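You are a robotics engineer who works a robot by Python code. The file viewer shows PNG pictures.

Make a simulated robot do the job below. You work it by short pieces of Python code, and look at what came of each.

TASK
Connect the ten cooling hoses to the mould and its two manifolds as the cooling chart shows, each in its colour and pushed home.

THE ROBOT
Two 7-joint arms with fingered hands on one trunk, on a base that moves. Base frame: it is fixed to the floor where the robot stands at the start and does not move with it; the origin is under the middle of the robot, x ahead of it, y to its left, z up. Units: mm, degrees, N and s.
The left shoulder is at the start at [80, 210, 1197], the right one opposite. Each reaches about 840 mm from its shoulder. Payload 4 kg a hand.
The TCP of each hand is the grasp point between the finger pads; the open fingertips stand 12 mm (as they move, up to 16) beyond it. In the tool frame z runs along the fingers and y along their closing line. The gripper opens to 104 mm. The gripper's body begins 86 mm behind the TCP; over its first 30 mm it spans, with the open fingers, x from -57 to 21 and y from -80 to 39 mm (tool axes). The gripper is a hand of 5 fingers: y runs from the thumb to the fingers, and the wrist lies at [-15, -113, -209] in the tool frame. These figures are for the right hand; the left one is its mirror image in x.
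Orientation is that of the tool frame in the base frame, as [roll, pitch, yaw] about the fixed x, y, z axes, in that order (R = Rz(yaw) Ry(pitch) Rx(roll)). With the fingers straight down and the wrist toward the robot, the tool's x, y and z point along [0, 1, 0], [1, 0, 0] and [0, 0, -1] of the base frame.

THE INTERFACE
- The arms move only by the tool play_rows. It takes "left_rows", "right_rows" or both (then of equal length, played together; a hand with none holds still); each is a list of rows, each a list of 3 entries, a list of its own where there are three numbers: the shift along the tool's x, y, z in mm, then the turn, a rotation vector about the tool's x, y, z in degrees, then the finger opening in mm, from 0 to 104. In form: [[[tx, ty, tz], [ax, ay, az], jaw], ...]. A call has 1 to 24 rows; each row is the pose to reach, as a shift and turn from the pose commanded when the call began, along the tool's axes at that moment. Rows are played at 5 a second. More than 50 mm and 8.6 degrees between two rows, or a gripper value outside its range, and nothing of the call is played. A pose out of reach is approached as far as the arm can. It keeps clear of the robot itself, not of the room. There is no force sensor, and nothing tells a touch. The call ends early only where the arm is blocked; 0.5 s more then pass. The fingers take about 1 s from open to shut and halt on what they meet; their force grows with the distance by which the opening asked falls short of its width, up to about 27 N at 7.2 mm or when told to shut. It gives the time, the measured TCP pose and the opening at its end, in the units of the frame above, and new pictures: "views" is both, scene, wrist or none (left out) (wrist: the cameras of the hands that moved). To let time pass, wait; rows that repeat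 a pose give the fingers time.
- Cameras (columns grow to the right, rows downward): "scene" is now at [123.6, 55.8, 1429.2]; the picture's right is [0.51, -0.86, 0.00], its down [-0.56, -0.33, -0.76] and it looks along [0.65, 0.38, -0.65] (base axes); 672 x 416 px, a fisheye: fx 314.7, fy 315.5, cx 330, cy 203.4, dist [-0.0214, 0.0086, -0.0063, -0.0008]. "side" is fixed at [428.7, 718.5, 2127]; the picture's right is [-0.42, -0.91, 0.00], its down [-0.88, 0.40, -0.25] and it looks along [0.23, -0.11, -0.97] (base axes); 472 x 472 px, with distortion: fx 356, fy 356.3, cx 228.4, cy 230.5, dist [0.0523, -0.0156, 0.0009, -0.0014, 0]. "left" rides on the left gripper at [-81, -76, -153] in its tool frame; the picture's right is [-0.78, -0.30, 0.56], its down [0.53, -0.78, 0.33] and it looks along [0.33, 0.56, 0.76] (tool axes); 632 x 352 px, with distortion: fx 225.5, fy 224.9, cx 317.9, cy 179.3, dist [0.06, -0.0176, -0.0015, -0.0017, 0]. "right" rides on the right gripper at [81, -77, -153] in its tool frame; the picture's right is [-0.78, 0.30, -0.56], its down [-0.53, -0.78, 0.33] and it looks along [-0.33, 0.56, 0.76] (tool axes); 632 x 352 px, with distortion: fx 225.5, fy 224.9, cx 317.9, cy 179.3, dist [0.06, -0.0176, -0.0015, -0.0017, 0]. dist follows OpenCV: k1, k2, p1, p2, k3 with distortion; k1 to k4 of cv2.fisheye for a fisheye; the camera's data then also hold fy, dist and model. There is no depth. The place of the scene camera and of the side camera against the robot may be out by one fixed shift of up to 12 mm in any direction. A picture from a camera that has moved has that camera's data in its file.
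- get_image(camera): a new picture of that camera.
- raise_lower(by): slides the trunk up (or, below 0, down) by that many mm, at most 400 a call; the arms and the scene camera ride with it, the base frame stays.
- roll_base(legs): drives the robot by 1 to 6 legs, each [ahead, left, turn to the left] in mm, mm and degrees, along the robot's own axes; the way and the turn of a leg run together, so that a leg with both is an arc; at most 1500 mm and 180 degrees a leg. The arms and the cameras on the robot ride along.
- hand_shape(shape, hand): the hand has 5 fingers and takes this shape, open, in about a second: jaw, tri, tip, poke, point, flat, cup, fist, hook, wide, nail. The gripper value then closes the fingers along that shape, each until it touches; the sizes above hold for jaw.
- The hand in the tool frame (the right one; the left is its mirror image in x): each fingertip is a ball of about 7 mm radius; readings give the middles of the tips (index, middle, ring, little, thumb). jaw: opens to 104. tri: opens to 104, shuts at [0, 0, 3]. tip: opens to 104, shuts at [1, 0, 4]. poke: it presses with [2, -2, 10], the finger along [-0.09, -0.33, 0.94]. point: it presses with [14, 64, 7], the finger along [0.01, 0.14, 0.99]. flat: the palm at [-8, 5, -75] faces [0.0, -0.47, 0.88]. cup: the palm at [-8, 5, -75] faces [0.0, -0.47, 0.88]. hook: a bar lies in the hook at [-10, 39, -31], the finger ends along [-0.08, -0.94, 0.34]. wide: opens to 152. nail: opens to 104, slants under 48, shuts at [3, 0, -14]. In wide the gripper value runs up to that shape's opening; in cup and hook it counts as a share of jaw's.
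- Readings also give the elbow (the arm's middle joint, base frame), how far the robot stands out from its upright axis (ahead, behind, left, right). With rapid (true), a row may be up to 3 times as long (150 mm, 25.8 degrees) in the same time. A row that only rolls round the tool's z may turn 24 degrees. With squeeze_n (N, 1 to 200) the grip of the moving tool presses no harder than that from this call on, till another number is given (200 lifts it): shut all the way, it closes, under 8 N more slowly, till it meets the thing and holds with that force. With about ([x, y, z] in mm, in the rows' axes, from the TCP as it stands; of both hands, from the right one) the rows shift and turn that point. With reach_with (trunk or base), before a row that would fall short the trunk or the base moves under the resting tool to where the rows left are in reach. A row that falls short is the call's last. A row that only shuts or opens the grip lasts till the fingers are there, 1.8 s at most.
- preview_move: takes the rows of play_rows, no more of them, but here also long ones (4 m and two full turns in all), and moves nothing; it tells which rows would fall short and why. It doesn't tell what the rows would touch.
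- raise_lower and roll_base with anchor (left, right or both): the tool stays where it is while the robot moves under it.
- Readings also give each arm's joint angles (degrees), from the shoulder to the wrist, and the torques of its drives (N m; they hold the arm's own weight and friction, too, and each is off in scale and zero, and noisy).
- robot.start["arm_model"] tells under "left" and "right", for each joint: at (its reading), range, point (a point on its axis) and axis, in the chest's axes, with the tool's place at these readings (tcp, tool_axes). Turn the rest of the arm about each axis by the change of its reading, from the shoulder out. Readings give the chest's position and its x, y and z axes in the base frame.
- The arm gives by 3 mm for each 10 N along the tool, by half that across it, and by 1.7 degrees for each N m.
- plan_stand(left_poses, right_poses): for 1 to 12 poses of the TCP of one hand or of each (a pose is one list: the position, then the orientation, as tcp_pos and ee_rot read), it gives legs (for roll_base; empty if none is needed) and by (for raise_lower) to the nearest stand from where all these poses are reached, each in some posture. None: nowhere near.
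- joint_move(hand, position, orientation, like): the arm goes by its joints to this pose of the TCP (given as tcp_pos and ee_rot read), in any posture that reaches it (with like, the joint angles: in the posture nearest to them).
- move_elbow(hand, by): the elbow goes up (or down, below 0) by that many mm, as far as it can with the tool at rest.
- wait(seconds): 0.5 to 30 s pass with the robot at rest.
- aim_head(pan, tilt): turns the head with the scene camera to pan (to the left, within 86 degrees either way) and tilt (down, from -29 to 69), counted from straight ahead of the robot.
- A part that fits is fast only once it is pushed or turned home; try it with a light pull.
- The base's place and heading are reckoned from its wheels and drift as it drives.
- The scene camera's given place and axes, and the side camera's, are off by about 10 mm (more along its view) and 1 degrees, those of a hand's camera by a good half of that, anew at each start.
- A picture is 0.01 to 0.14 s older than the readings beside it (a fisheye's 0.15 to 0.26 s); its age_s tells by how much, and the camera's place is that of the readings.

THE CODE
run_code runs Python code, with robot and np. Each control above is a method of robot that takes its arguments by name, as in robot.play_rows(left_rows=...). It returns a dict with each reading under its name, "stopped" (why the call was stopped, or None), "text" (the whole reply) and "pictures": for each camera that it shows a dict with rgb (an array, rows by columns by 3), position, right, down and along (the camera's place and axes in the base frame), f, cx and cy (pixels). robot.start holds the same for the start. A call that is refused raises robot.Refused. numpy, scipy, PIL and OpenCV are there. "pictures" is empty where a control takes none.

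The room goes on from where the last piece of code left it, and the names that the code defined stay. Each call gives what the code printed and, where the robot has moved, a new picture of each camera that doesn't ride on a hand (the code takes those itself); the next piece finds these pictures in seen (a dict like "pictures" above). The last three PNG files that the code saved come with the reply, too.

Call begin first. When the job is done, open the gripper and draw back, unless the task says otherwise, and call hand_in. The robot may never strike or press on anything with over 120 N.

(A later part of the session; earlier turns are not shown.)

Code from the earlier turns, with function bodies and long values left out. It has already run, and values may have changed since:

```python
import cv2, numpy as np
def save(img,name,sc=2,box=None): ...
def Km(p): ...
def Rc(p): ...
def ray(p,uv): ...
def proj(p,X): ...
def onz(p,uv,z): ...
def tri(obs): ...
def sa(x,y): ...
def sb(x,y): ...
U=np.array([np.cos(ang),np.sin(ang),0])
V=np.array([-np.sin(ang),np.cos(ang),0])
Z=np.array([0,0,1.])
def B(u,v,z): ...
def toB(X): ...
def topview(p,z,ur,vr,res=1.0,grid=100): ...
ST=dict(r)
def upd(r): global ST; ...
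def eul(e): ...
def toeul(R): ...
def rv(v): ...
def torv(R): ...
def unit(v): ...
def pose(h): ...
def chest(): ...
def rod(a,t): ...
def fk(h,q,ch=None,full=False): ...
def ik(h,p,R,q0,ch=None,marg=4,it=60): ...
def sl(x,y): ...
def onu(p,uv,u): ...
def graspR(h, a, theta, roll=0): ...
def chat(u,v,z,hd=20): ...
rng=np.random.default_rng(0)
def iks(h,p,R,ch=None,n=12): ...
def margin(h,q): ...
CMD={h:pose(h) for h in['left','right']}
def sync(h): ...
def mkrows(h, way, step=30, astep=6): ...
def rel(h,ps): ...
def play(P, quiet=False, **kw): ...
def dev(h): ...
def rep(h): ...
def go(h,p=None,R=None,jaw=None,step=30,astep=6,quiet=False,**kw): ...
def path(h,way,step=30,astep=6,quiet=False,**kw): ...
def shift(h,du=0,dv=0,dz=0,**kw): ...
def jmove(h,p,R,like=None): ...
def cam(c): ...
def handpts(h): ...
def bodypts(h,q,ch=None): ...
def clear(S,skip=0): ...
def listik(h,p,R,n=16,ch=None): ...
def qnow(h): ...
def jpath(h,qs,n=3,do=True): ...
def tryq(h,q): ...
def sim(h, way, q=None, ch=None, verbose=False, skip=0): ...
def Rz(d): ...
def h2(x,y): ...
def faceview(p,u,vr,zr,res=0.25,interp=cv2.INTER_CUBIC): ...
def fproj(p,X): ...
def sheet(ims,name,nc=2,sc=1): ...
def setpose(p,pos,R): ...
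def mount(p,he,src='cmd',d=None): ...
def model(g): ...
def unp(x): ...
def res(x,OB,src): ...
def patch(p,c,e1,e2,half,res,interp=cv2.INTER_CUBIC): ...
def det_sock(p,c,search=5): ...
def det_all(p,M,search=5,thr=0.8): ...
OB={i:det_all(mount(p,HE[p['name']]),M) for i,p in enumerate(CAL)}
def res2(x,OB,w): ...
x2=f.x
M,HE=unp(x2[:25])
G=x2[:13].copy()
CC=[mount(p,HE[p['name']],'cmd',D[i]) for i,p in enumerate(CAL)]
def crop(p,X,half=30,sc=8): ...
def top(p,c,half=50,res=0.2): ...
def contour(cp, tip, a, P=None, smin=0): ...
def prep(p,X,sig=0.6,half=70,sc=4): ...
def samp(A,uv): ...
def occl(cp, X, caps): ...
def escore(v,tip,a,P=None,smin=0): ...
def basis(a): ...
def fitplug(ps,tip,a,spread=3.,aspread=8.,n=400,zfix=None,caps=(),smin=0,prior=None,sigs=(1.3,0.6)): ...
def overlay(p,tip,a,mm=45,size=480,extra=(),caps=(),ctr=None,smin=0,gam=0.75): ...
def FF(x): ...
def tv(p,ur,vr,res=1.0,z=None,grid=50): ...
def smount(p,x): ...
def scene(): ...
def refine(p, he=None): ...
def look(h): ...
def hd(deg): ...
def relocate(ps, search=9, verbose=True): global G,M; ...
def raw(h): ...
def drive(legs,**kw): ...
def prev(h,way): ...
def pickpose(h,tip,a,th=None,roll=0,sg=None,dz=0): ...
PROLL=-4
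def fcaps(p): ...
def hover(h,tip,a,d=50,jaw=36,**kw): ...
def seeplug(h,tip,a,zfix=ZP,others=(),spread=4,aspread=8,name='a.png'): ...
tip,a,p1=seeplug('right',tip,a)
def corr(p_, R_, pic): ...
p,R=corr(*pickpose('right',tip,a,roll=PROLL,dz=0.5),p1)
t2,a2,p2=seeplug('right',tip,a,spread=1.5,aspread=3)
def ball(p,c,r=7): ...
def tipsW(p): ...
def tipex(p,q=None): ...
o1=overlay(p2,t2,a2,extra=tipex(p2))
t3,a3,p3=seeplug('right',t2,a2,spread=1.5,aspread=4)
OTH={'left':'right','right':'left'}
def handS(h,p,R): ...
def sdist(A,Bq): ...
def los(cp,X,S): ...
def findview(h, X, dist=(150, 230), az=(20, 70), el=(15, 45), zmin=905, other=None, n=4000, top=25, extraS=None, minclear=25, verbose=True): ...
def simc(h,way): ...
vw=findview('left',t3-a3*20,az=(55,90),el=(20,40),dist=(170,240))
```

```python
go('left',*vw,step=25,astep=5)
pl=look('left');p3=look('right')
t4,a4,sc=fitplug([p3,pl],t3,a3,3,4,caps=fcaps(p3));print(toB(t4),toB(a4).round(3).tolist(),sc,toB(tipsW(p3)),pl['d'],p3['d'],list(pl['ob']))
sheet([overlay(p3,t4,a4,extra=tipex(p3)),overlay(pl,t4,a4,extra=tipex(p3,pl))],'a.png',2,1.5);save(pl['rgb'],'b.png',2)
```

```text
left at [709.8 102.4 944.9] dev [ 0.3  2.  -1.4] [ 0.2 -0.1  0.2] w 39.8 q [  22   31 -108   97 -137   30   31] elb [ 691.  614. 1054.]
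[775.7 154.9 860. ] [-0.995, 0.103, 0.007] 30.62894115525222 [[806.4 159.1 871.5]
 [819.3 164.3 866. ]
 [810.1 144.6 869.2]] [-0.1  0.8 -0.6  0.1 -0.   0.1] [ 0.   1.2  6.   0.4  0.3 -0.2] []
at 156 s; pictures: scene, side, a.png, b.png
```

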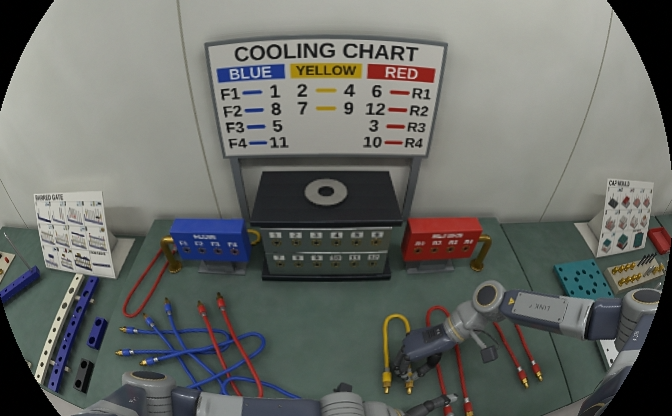

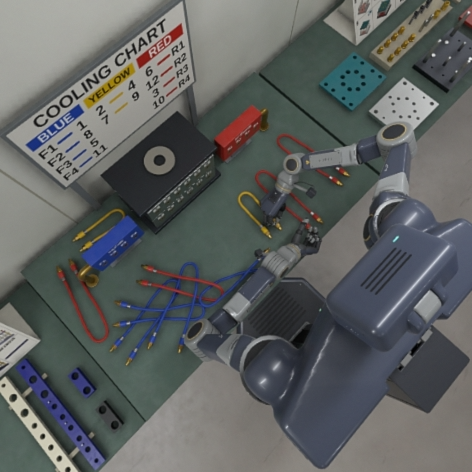

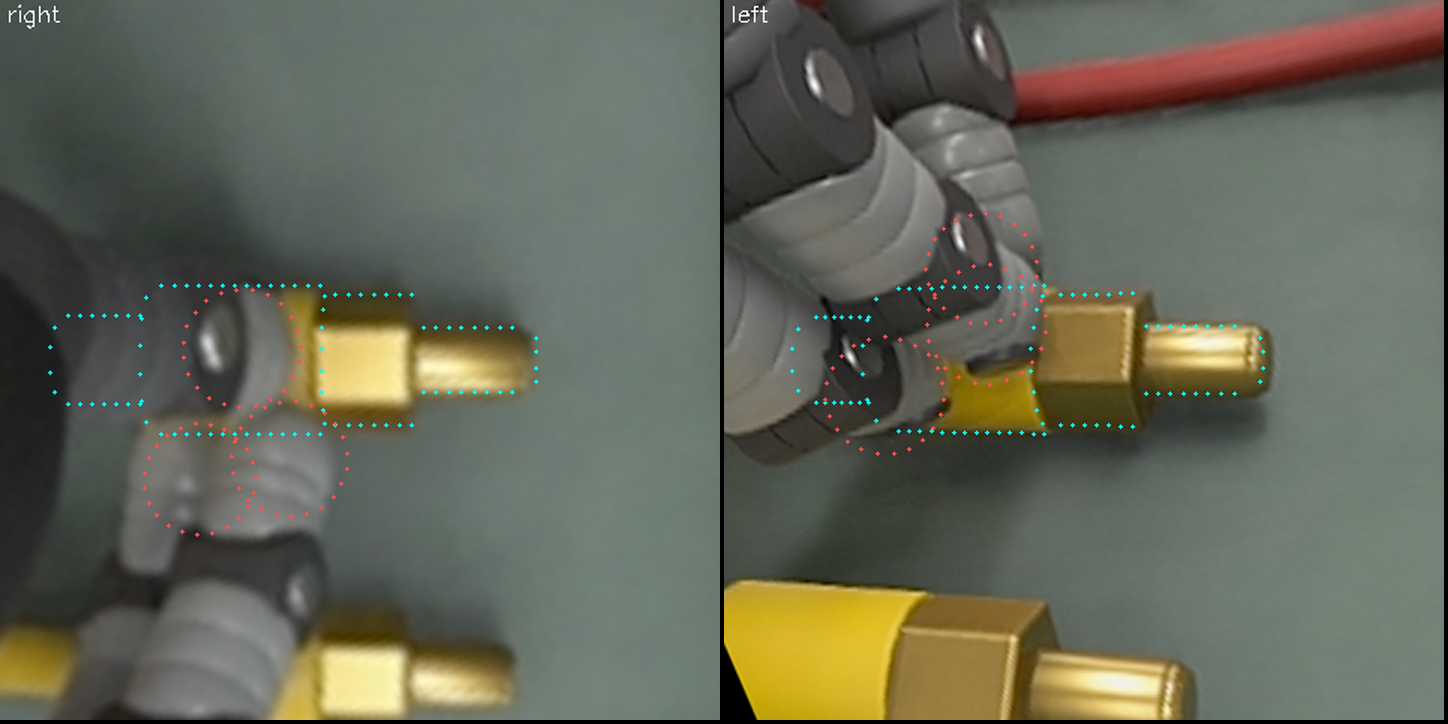

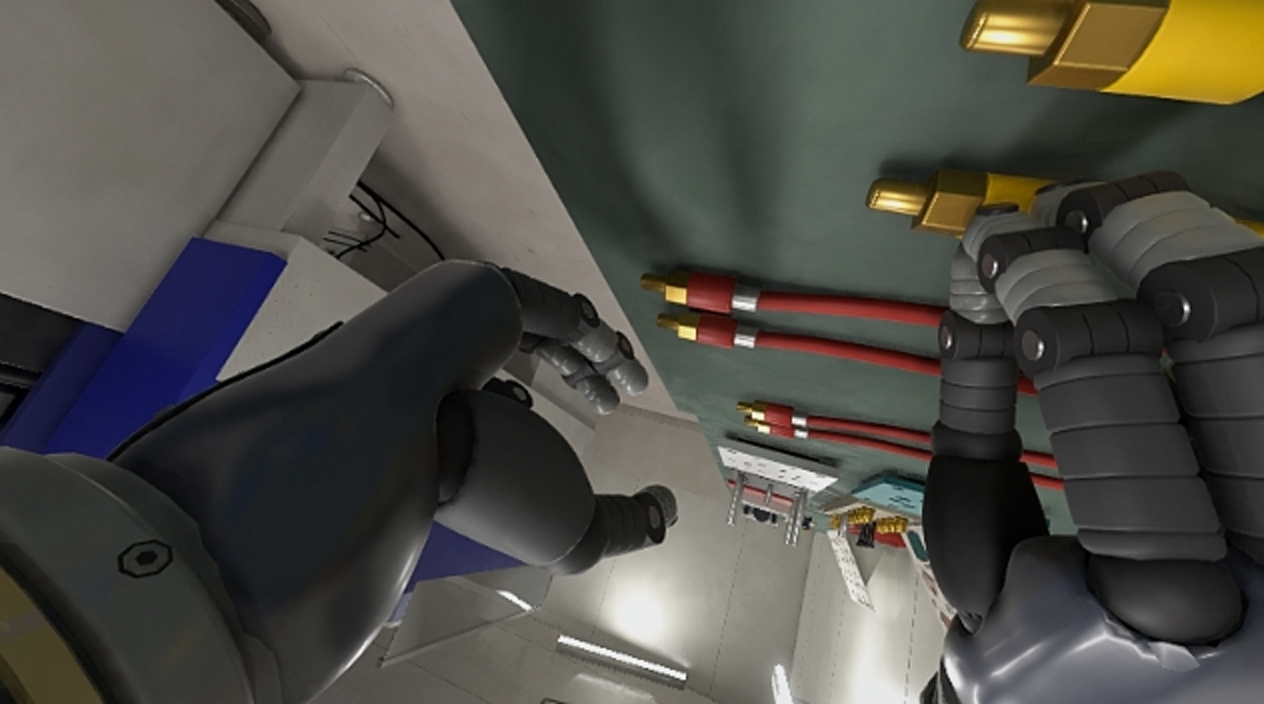

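```python
go('right',jaw=36,quiet=True);shift('right',dz=6,quiet=True)
ZP=860.3;ZT=851.
def both(h,tip,a,spread=2,aspread=4,smin=0,show=True,name='a.png',n=300):
    p=look(h);q=look(OTH[h]);caps=fcaps(p)
    t,aa,sc=fitplug([p,q],tip,a,spread,aspread,n=n,caps=caps,smin=smin)
    tp,tR=p['true'];c=tR.T@(t-aa*37-tp);al=tR.T@aa;m=1 if h=='right' else -1
    print('tip',toB(t),'head %.1f pitch %.1f sc %.0f'%(np.degrees(np.arctan2(aa@V,aa@U)),np.degrees(np.arcsin(aa[2])),sc),'| in hand c',c,'theta %.1f yaw %.1f'%(np.degrees(np.arctan2(m*al[0],al[2])),np.degrees(np.arcsin(al[1]))),'w',ST[h+'_gripper_width'],'t',ST['clock'])
    ims=[overlay(p,t,aa,extra=tipex(p),caps=caps,smin=smin),overlay(q,t,aa,extra=tipex(p,q),caps=caps,smin=smin)]
    if show: sheet(ims,name,2,1.25)
    return t,aa,p,q,ims
t5,a5,p,q,i0=both('right',t4,a4)
pp,R=pickpose('right',t5,unit(a5*[1,1,0]),th=78,roll=-3,sg=37.5,dz=-2.0)
go('right',pp+Z*5,R,quiet=True);go('right',pp,R)
t5,a5,p,q,i1=both('right',t5,a5);print(toB(tipsW(p)))
go('right',jaw=0,squeeze_n=12);print(ST['right_fingertips'])
t6,a6,p,q,i2=both('right',t5,a5);print(toB(tipsW(p)))
sheet(i1+i2,'a.png',2,1.25)
```

```text
tip [774.8 158.  860.7] head 173.2 pitch 0.6 sc 44 | in hand c [-2.7 -0.5 10.7] theta 72.5 yaw 0.7 w 37.1 t 158.3
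right at [812.9 153.3 862.8] dev [0.1 0.  0.7] [ 0.2 -0.2  0.1] w 37.1 q [  61   73 -128   88  -54   44  101] elb [ 675. -144. 1233.]
tip [775.1 156.7 859.5] head 174.0 pitch -0.3 sc 46 | in hand c [ 0.  -1.5  2.9] theta 77.9 yaw -0.2 w 37.1 t 159.5
[[805.3 179.7 862. ]
 [822.2 177.5 858.1]
 [809.8 128.5 858. ]]
right at [812.4 155.4 864.4] dev [-0.3  2.1  2.3] [ 0.2 -0.2  0.1] w 14.0 q [  61   73 -128   88  -54   44  101] elb [ 675. -144. 1233.]
[[8.9, 11.8, 4.1], [-8.8, 11.7, 3.6], [-25.1, -6.8, -55.1], [-36.2, -7.9, -62.3], [-0.3, -17.6, 3.1]]
tip [774.9 155.1 859.3] head 172.3 pitch 0.0 sc 35 | in hand c [-0.1 -4.3  3.6] theta 78.1 yaw 1.0 w 14.0 t 160.9
[[804.5 167.1 861.5]
 [821.8 165.1 858.3]
 [810.2 136.9 859. ]]
at 161 s; pictures: scene, side, a.png
```

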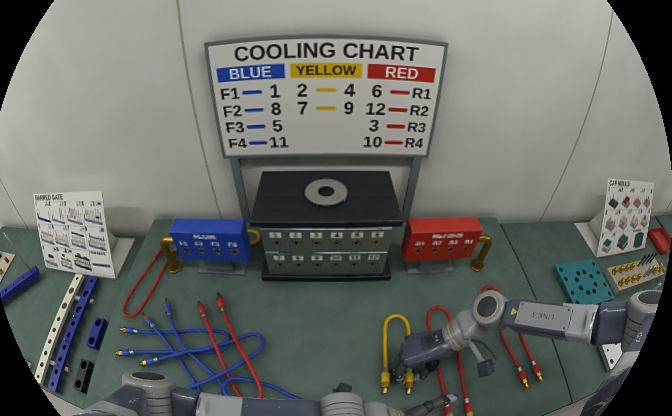

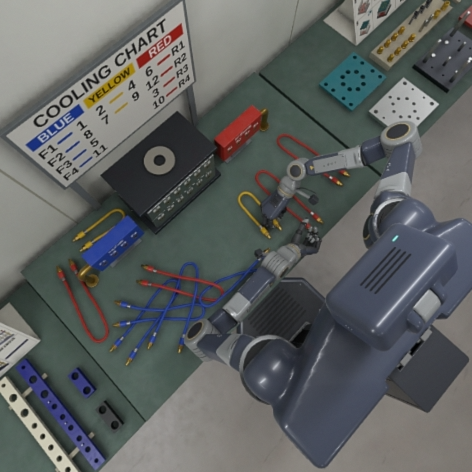

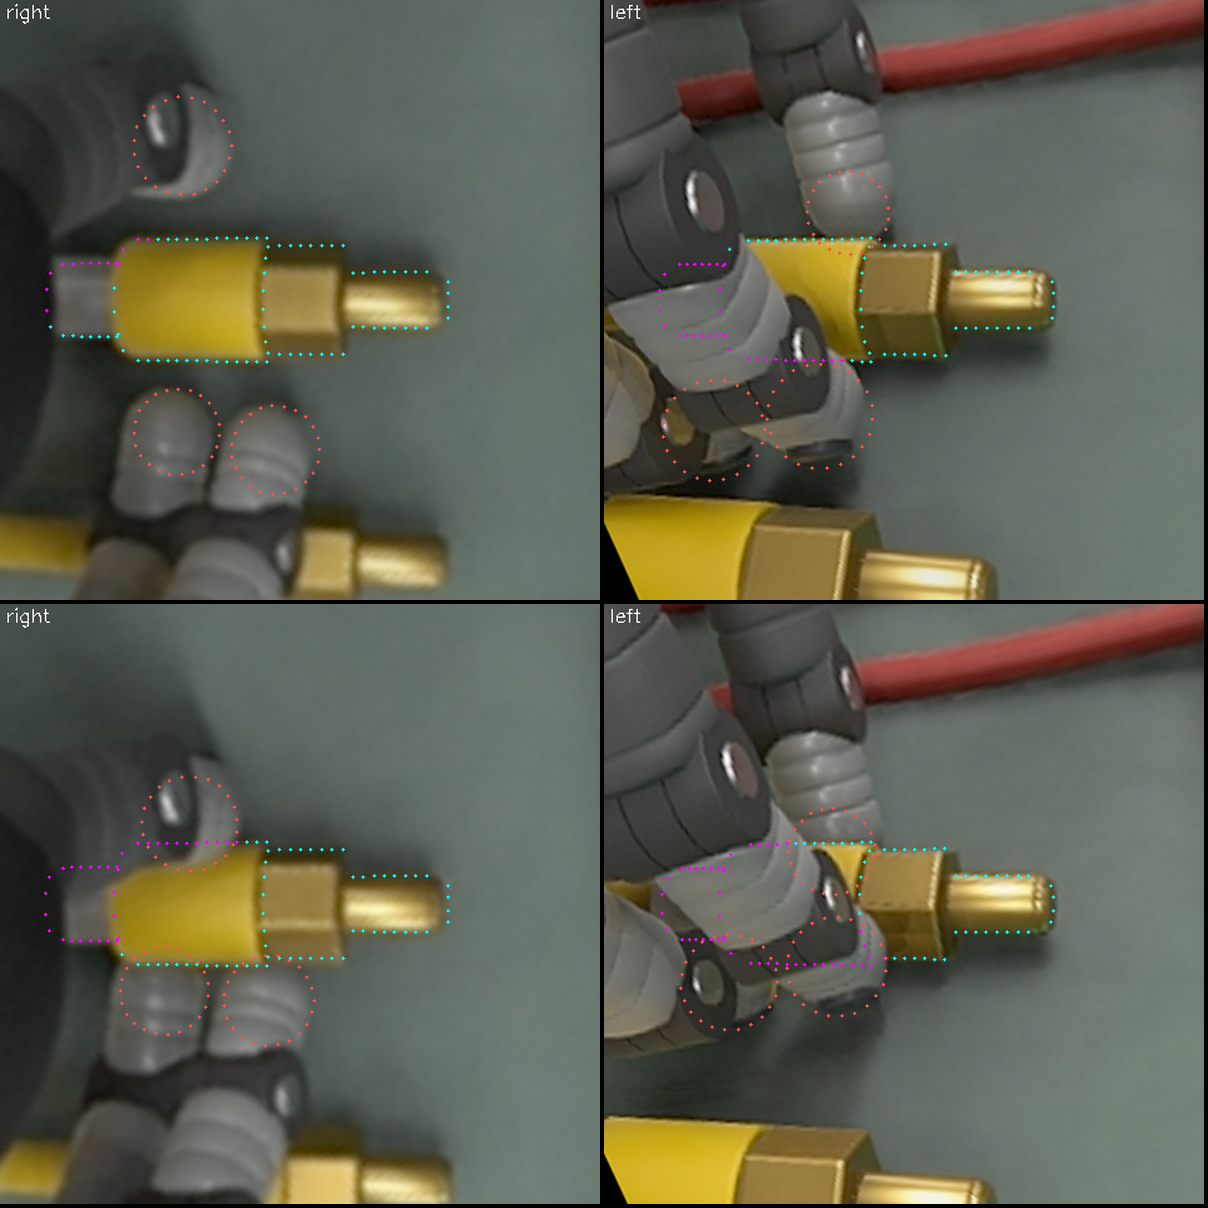

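```python
shift('right',dz=25,step=8)
t7,a7,p,q,i1=both('right',t6+Z*25,a6)
upd(robot.wait(seconds=5))
t8,a8,p,q,i2=both('right',t7,a7)
upd(robot.wait(seconds=10))
t8,a8,p,q,i2=both('right',t8,a8);print(ST['right_fingertips'])
sheet(i1+i2,'a.png',2,1.25)
```

```text
right at [812.8 153.4 886.5] dev [ 0.1  0.1 -0.6] [-0.1 -0.1  0.2] w 13.8 q [  61   76 -127   91  -54   44  103] elb [ 677. -152. 1254.]
tip [774.6 155.6 884.2] head 172.9 pitch 0.2 sc 35 | in hand c [ 0.1 -3.8  2.7] theta 78.3 yaw 0.8 w 13.8 t 162.2
tip [774.7 155.8 884.2] head 172.2 pitch -0.2 sc 35 | in hand c [ 0.  -4.   2.5] theta 77.8 yaw 1.4 w 13.8 t 167.2
tip [774.8 155.7 884.3] head 172.0 pitch -0.0 sc 34 | in hand c [-0.  -4.3  2.4] theta 78.0 yaw 1.6 w 13.6 t 177.2
[[9.6, 11.0, 3.4], [-8.1, 10.4, 4.8], [-24.5, -4.4, -65.5], [-37.0, -6.6, -70.3], [-0.3, -16.3, 3.0]]
at 177 s; pictures: scene, side, a.png
```

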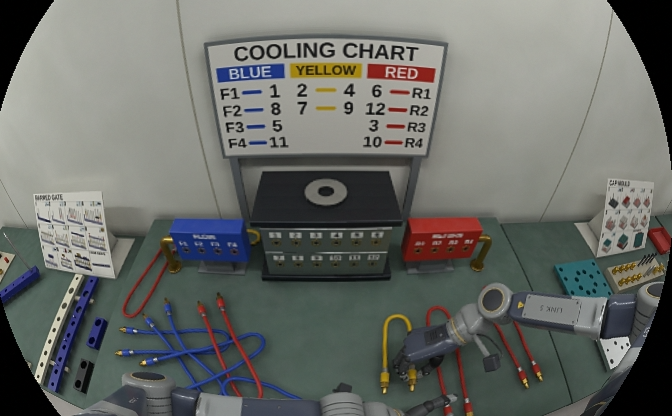

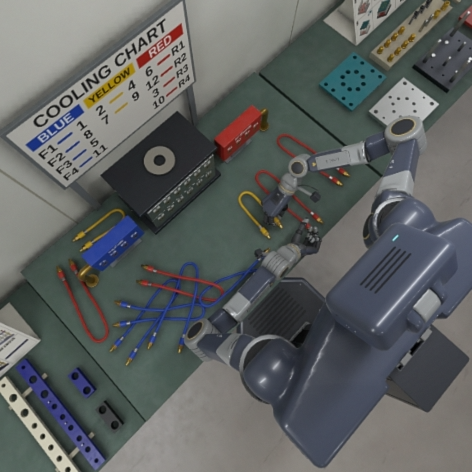

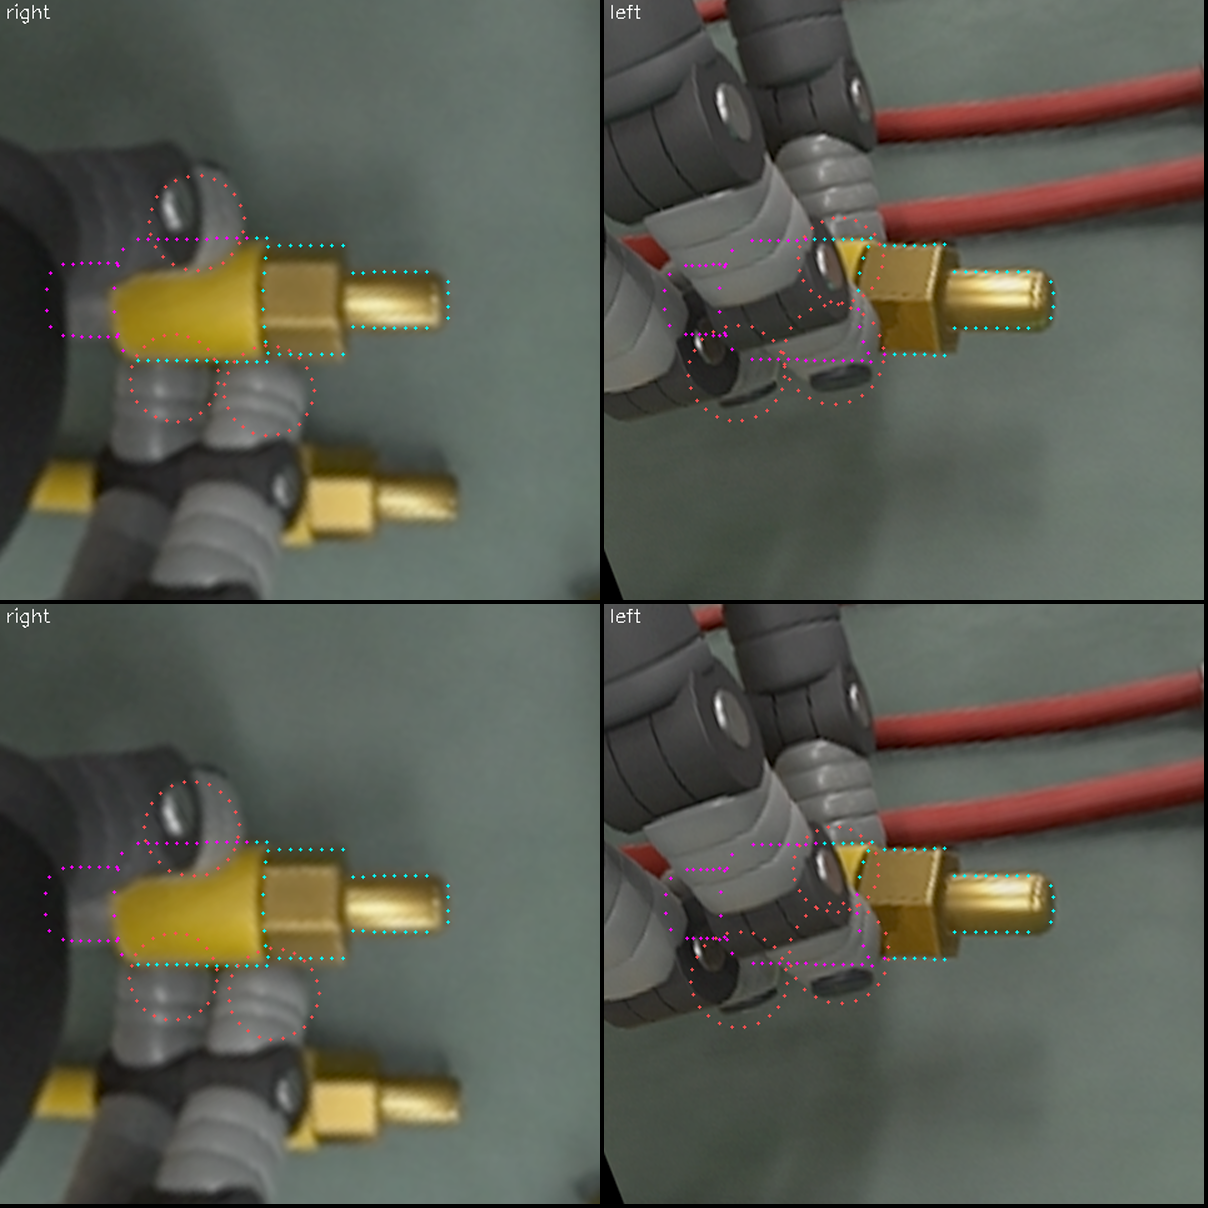

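```python
way=[(B(720,300,1020),None,None),(B(860,620,1120),graspR('left',U,50,45),None)]
print(simc('left',way));path('left',way,step=35)
TH=78
way=[(B(830,155,940),None,None),(B(900,200,960),graspR('right',hd(-95),TH,0),None),(B(950,280,960),graspR('right',hd(-40),TH,10),None),(B(990,400,950),graspR('right',hd(0),TH,25),None)]
print(simc('right',way))
path('right',way[:2],step=20,astep=5);s1=scene()
path('right',way[2:],step=20,astep=5);p=look('right');save(p['rgb'],'a.png',2);save(s1['rgb'],'b.png',2)
```

```text
{'clear': (69.3, 'table', 4), 'err': 9.5, 'marg': 4, 'q': [97, 120, -106, 133, -101, 34, -17], 'arm': 73}
left at [ 857.8  618.8 1122. ] dev [-2.2 -1.2  2. ] [ 0.1 -0.   0. ] w 39.8 q [ 101  103  -95  135 -104   52  -22] elb [ 477.  820. 1376.]
{'clear': (49.8, 'table', 1), 'err': 0.0, 'marg': 16, 'q': [-12, 88, -117, 58, -91, 75, -12], 'arm': 162}
right at [900.3 200.6 960.1] dev [0.3 0.6 0.1] [-0.2 -0.1  0. ] w 11.9 q [  11   85 -116   58  -59   98   52] elb [ 838.   39. 1291.]
right at [992.1 400.3 950.3] dev [2.1 0.3 0.3] [-0.2 -0.3 -0.2] w 11.1 q [ -11   88 -117   59  -91   74  -11] elb [ 844.  158. 1308.]
at 195 s; pictures: scene, side, a.png, b.png
```

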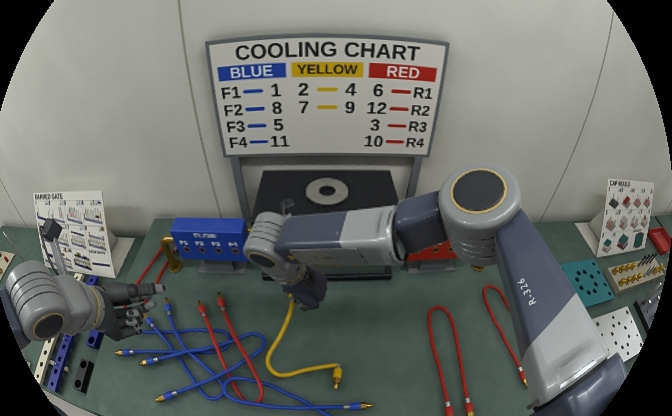

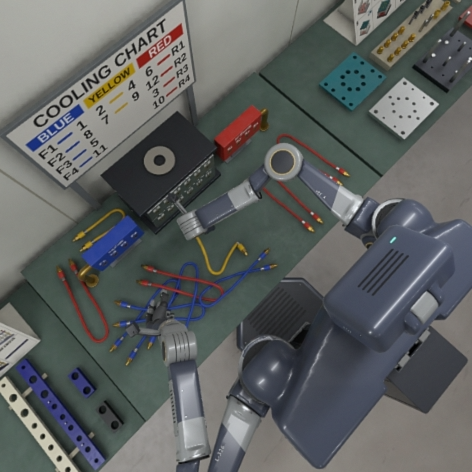

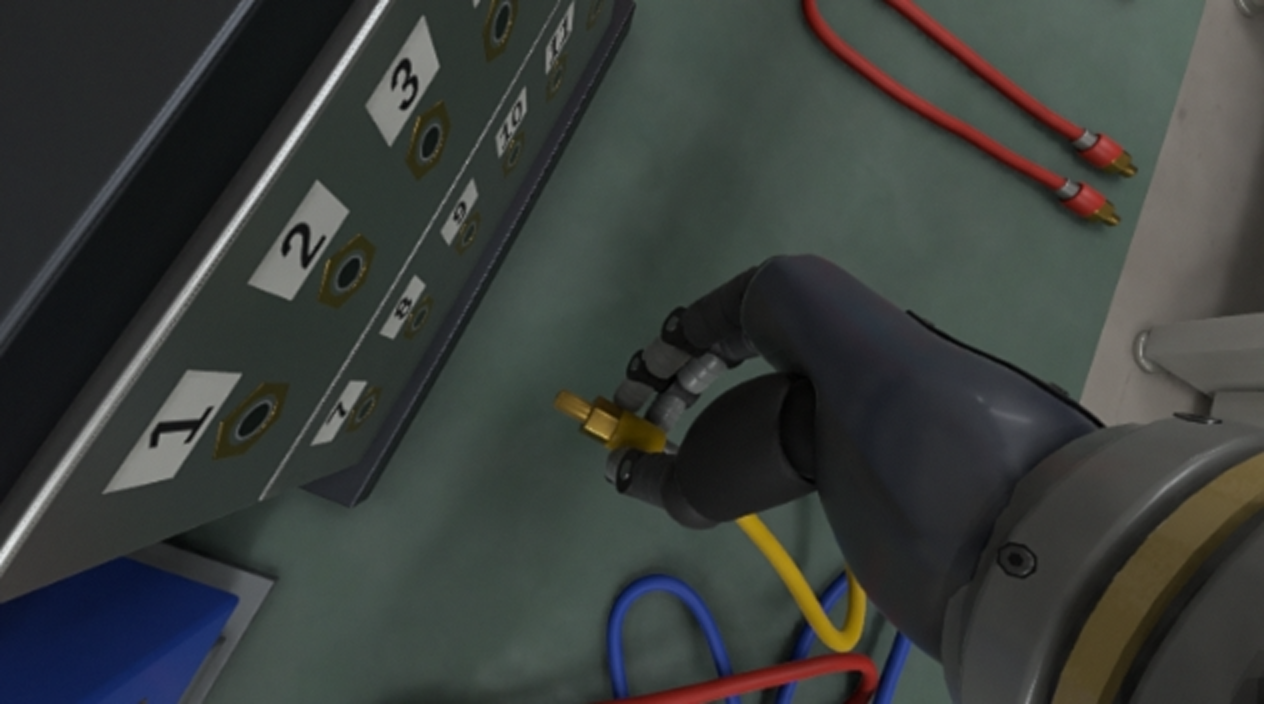

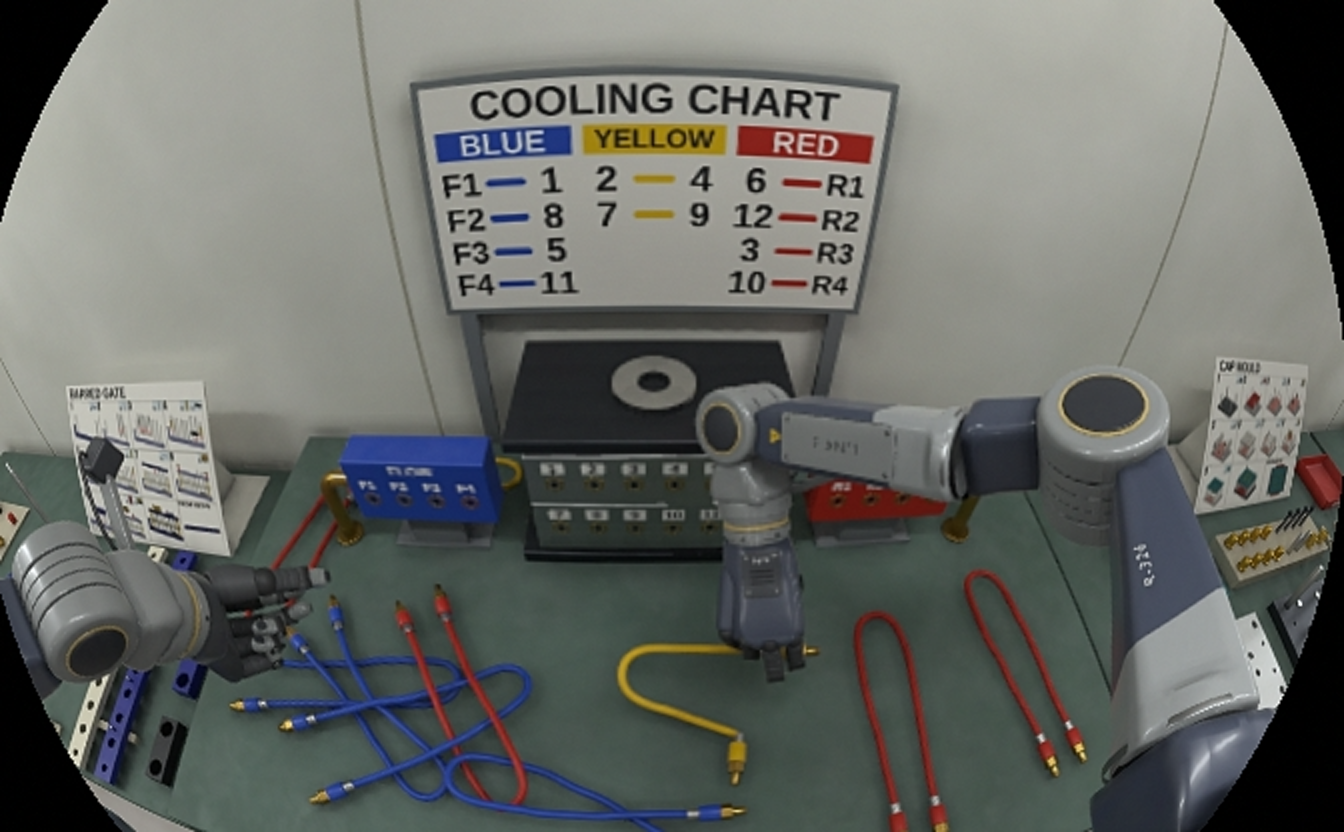

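```python
def axis(): return Rz(G[3])@U
def inspose(h,k,gap,inh,roll):
    # tool pose that puts the plug (tip, axis in tool frame = inh) gap mm before socket k
    tl,al=inh;A=axis();m=1 if h=='right' else -1
    th=np.degrees(np.arctan2(m*al[0],al[2]));R=graspR(h,A,th,roll)
    v0=R@al;ax=np.cross(v0,A)
    if np.linalg.norm(ax)>1e-9: R=rod(unit(ax),np.arcsin(np.linalg.norm(ax)))@R
    return M[k]-A*gap-R@tl,R
def nominal(h,th=78):
    m=1 if h=='right' else -1;t=np.radians(th);al=np.array([m*np.sin(t),0,np.cos(t)]);return (np.array([0,-3.5,2.5])+al*37,al)
def setview(h,k,roll,inh=None,do=True,**kw):
    o=OTH[h];inh=inh or nominal(h);Ss=[bodypts(h,qnow(h))]
    for gap in(30,-15):
        p,R=inspose(h,k,gap,inh,roll);q,e=ik(h,p,R,qnow(h));Ss.append(bodypts(h,q))
    print('ins q',q.round(),round(e,1),clear(Ss[-1]))
    kw={**dict(dist=(140,220),az=(50,80),el=(5,35),zmin=925),**kw}
    vw=findview(o,M[k]-U*20,other=np.vstack(Ss),**kw)
    if vw is None: return None
    c=simc(o,[(*vw,None)]);print(c)
    if do and c['clear'][0]>15 and c['arm']>20 and c['err']<15: go(o,*vw,step=30,astep=6)
    else: print('not moved')
    return vw
vw=setview('right','7',25,do=False)
```

```text
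ins q [ -33.   76. -113.    6.  -85.   74.  -40.] 2.0 (11.0, 'mtop', 13)
view: tcp [923. 476. 977.] cam [1044.  615. 1024.] d 205 q [  53.   66. -103.   59.  -48.   83.  -94.]
{'clear': (28.7, 'blue', 15), 'err': 0.1, 'marg': 11, 'q': [53, 65, -101, 59, -50, 84, -93], 'arm': 60}
not moved
at 195 s; pictures: none, as the robot has not moved
```

```python
r=upd(robot.raise_lower(by=-60,anchor='both'));print(r['stopped'],toB(r['chest position']));rep('left');rep('right')
for h in CMD: 
    if np.linalg.norm(dev(h)[0])>3: sync(h)
vw=setview('right','7',33,minclear=35,az=(45,75))
tp,tR=pose('right');n=nominal('right')
t,a,p,q,ims=both('right',tp+tR@n[0],tR@n[1],spread=3,aspread=12,n=700);print(ST['right_fingertips']);save(q['rgb'],'b.png',2)
```

```text
None [ 472.4  327.7 1304.2]
left at [ 858.7  620.3 1121.8] dev [-1.3  0.3  1.8] [ 0.1 -0.   0. ] w 39.8 q [ 101  103  -94  135 -103   53  -22] elb [ 473.  818. 1373.]
right at [992.4 399.9 950.5] dev [ 2.4 -0.1  0.5] [-0.2 -0.3 -0.2] w 11.1 q [ -11   89 -117   60  -91   75  -10] elb [ 849.  152. 1305.]
ins q [ -23.   78. -111.   23.  -86.   68.  -34.] 0.0 (8.1, 'mtop', 15)
no view 0
tip [1026.6  402.2  948.9] head -2.8 pitch 2.3 sc 38 | in hand c [-1.3 -3.5  4.9] theta 80.9 yaw 1.5 w 11.1 t 196.2
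[[8.2, 11.2, 2.7], [-8.9, 11.3, 3.9], [-24.5, -4.4, -65.5], [-37.0, -6.6, -70.3], [-0.3, -16.3, 3.0]]
at 196 s; pictures: scene, side, a.png, b.png
```

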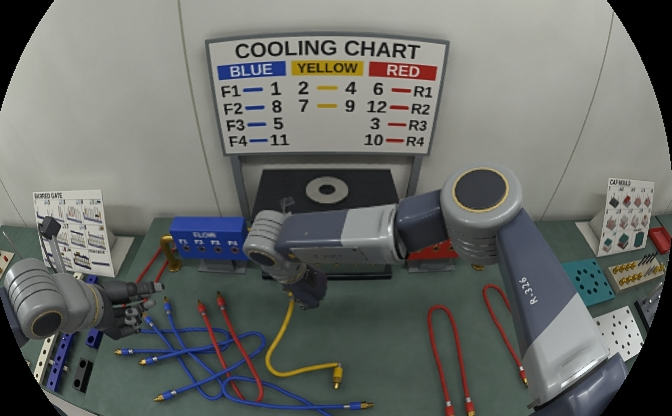

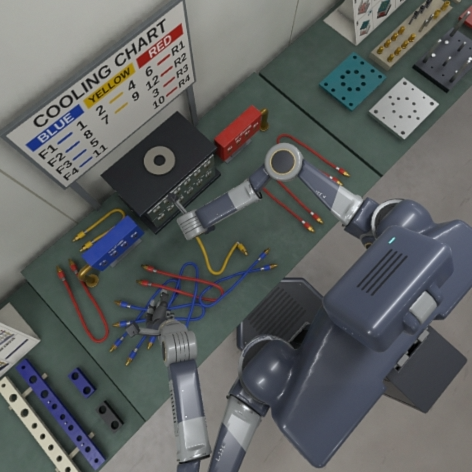

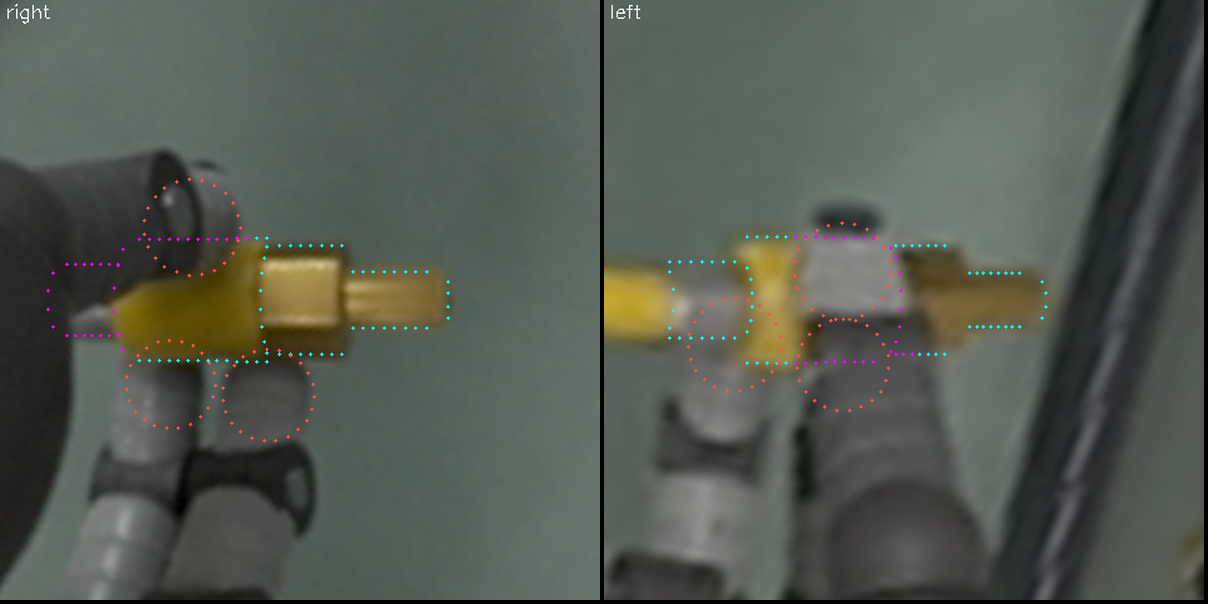

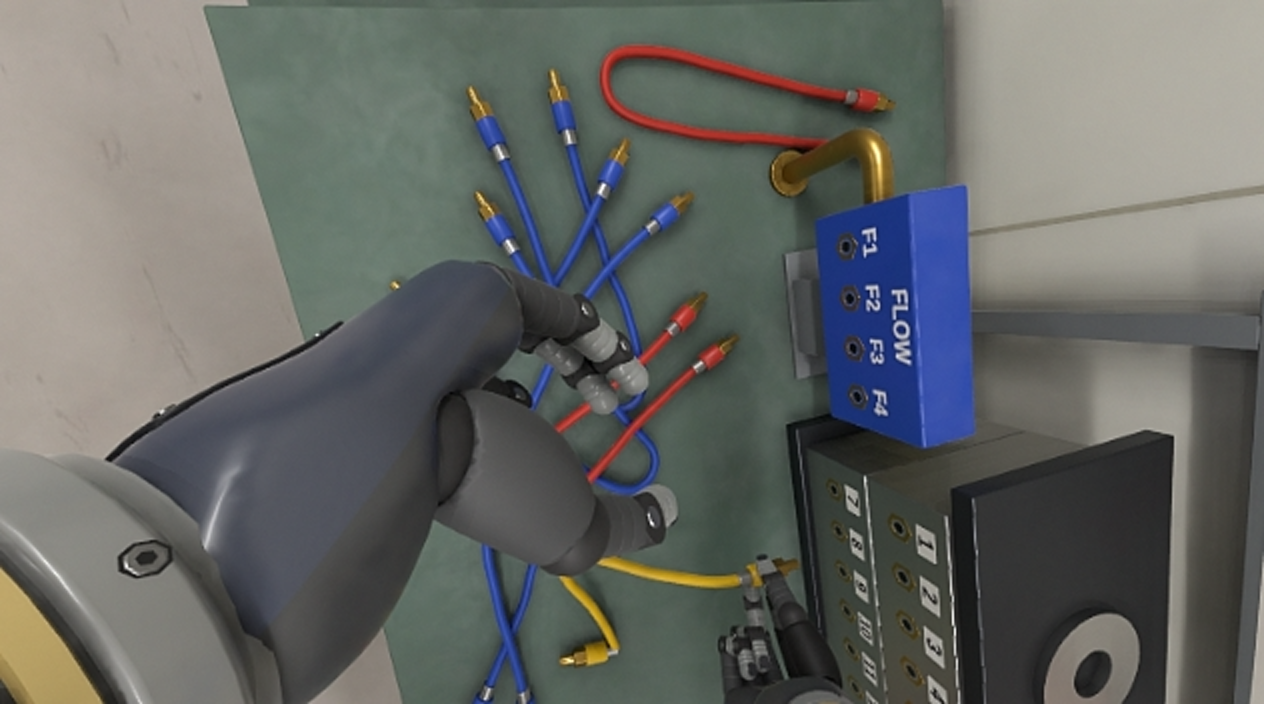

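```python
print(r['text'][:200])
vw=setview('right','7',33,minclear=30,az=(40,75),dist=(160,250),el=(10,40),n=8000)
r=upd(robot.raise_lower(by=-60,anchor='both'));print(r['stopped'],toB(r['chest position']));rep('left');rep('right')
```

```text
clock: 196.2
left_tcp_pos: [594.8, 876.6, 1121.8]
left_ee_rot: [-127.5, 27.1, -129.3]
left_gripper_width: 39.8
left_shape: tri
left_fingertips: [[-8.2, 27.1, 4.2], [8.5, 27.0, 3.4], [25.2, -7.6, -55.0
ins q [ -23.   78. -111.   23.  -86.   68.  -34.] 0.0 (8.1, 'mtop', 15)
view: tcp [955. 479. 959.] cam [1023.  626. 1058.] d 238 q [  59.   72. -107.   80.  -65.   59.  -61.]
{'clear': (59.8, 'blue', 15), 'err': 0.1, 'marg': 14, 'q': [59, 70, -104, 80, -68, 61, -60], 'arm': 47}
left at [955.3 482.5 960.2] dev [-0.1  3.3  1.1] [ 0.  -0.2 -0.1] w 39.8 q [  60   70 -104   81  -69   62  -59] elb [ 673.  792. 1208.]
None [ 471.5  327.6 1245.1]
left at [955.4 482.4 959.8] dev [-0.   3.3  0.7] [ 0.  -0.1 -0.1] w 39.8 q [ 61  76 -99  86 -66  66 -53] elb [ 671.  801. 1175.]
right at [992.2 400.2 950.2] dev [2.2 0.2 0.2] [-0.2 -0.3 -0.1] w 13.3 q [  -9   95 -114   64  -88   80  -11] elb [ 844.  146. 1283.]
at 201 s; pictures: scene, side
```

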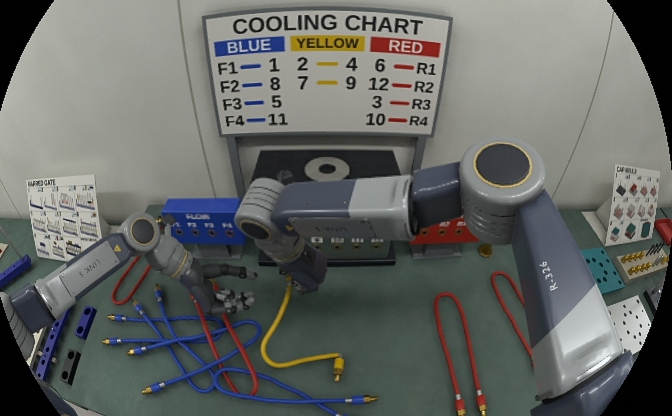

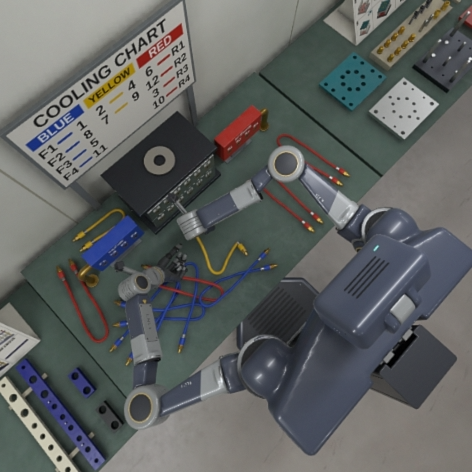

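```python
def inhand(t,a,p):
    tp,tR=p['true'];return (tR.T@(t-tp),tR.T@a)
INH=inhand(t,a,p)
def predicted(h,inh):
    tp,tR=CMD[h];return tp+tR@inh[0],tR@inh[1]
pp,R=inspose('right','7',35,INH,33)
print(simc('right',[(pp,R,None)]))
go('right',pp,R,step=15,astep=4)
t,a,p,q,ims=both('right',*predicted('right',INH),spread=2,aspread=5)
print(toB(t-M['7']),p['d'],list(p['ob']),q['d'],list(q['ob']));sheet([p['rgb'],q['rgb']],'b.png',2,1.5)
```

```text
{'clear': (9.0, 'mtop', 15), 'err': 0.0, 'marg': 32, 'q': [-13, 88, -111, 48, -87, 73, -24], 'arm': 42}
right at [1027.6  436.8  918.9] dev [ 2.3 -0.6  0.2] [0. 0. 0.] w 13.3 q [ -12   88 -111   49  -87   73  -23] elb [ 843.  161. 1243.]
tip [1062.8  443.2  915.5] head 1.1 pitch -2.3 sc 39 | in hand c [-1.  -3.6  4.3] theta 78.3 yaw 1.7 w 13.3 t 202.4
[-33.9   0.5  -0.9] [ 0.9  0.1  0.1 -0.   0.   0. ] [] [-0.5  1.2  0.5  0.  -0.  -0. ] ['F4']
at 203 s; pictures: scene, side, a.png, b.png
```

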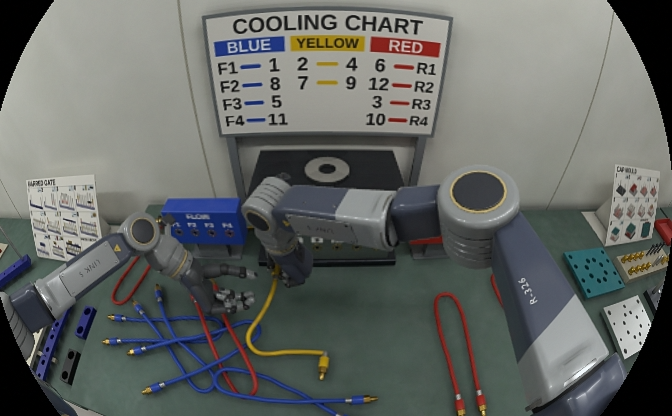

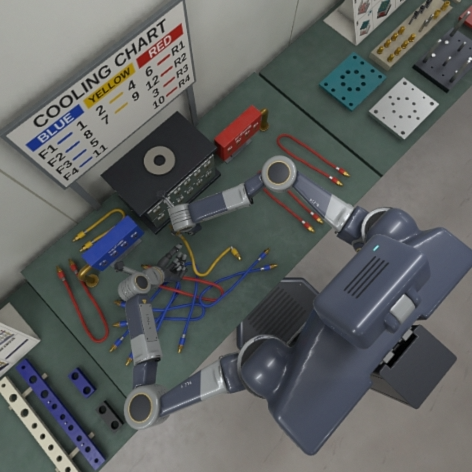

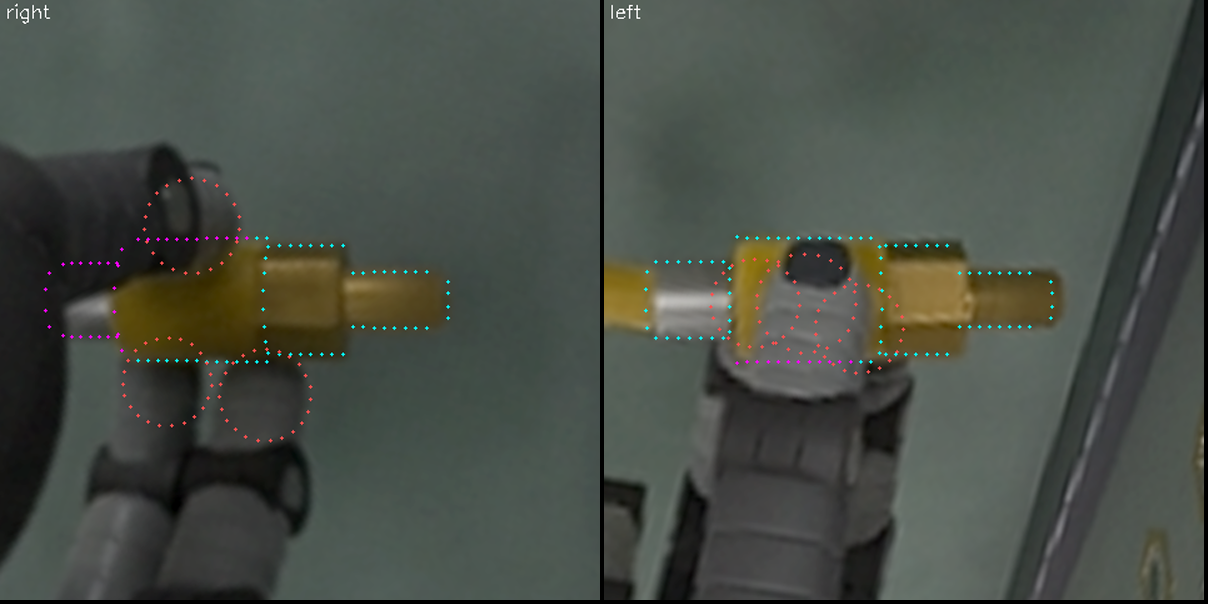

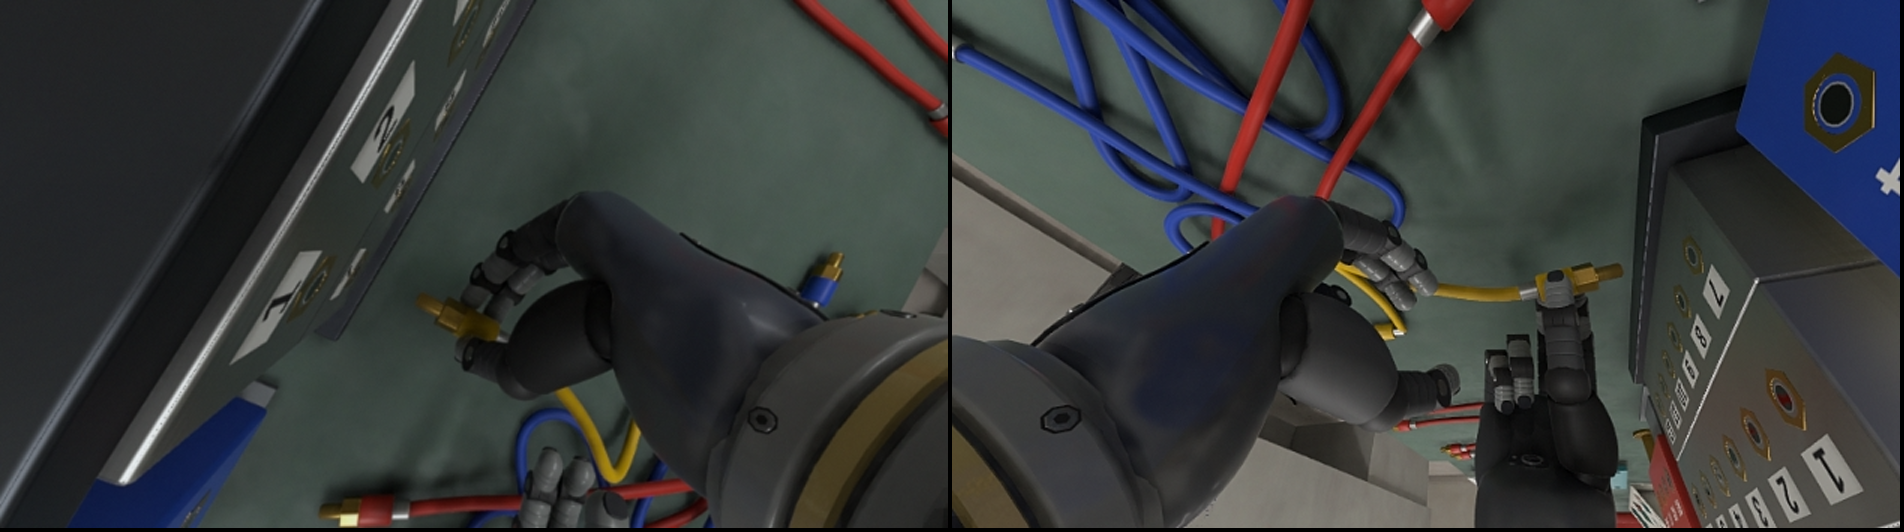

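```python
M0,_=unp(x2[:25])
def rect(p,c,hw,hh,res,interp=cv2.INTER_CUBIC,Vv=V):
    a_=np.arange(-hw,hw+1e-6,res);b_=np.arange(-hh,hh+1e-6,res);aa,bb=np.meshgrid(a_,b_)
    X=c-aa[...,None]*Vv-bb[...,None]*Z
    uv=fproj(p,X.reshape(-1,3)).reshape(len(b_),len(a_),2).astype(np.float32);H,W=p['rgb'].shape[:2]
    ok=(uv[...,0]>=0)&(uv[...,0]<=W-1)&(uv[...,1]>=0)&(uv[...,1]<=H-1)
    return cv2.remap(p['rgb'],uv[...,0],uv[...,1],interp),ok
ims=[]
for k in ['1','3','9','12','F2','R3']:
    c=[]
    for i,pp_ in enumerate(CC):
        if k in OB[i]:
            d=M0[k]-pp_['position'];L=np.linalg.norm(d);c.append((L/(abs(d@U)/L)**0.7,i))
    c.sort()
    for _,i in c[:5]: ims.append(rect(CC[i],M0[k]+Z*15,22,28,0.2)[0])
sheet(ims,'a.png',10,0.8)
```

```text
at 203 s; pictures: a.png
```

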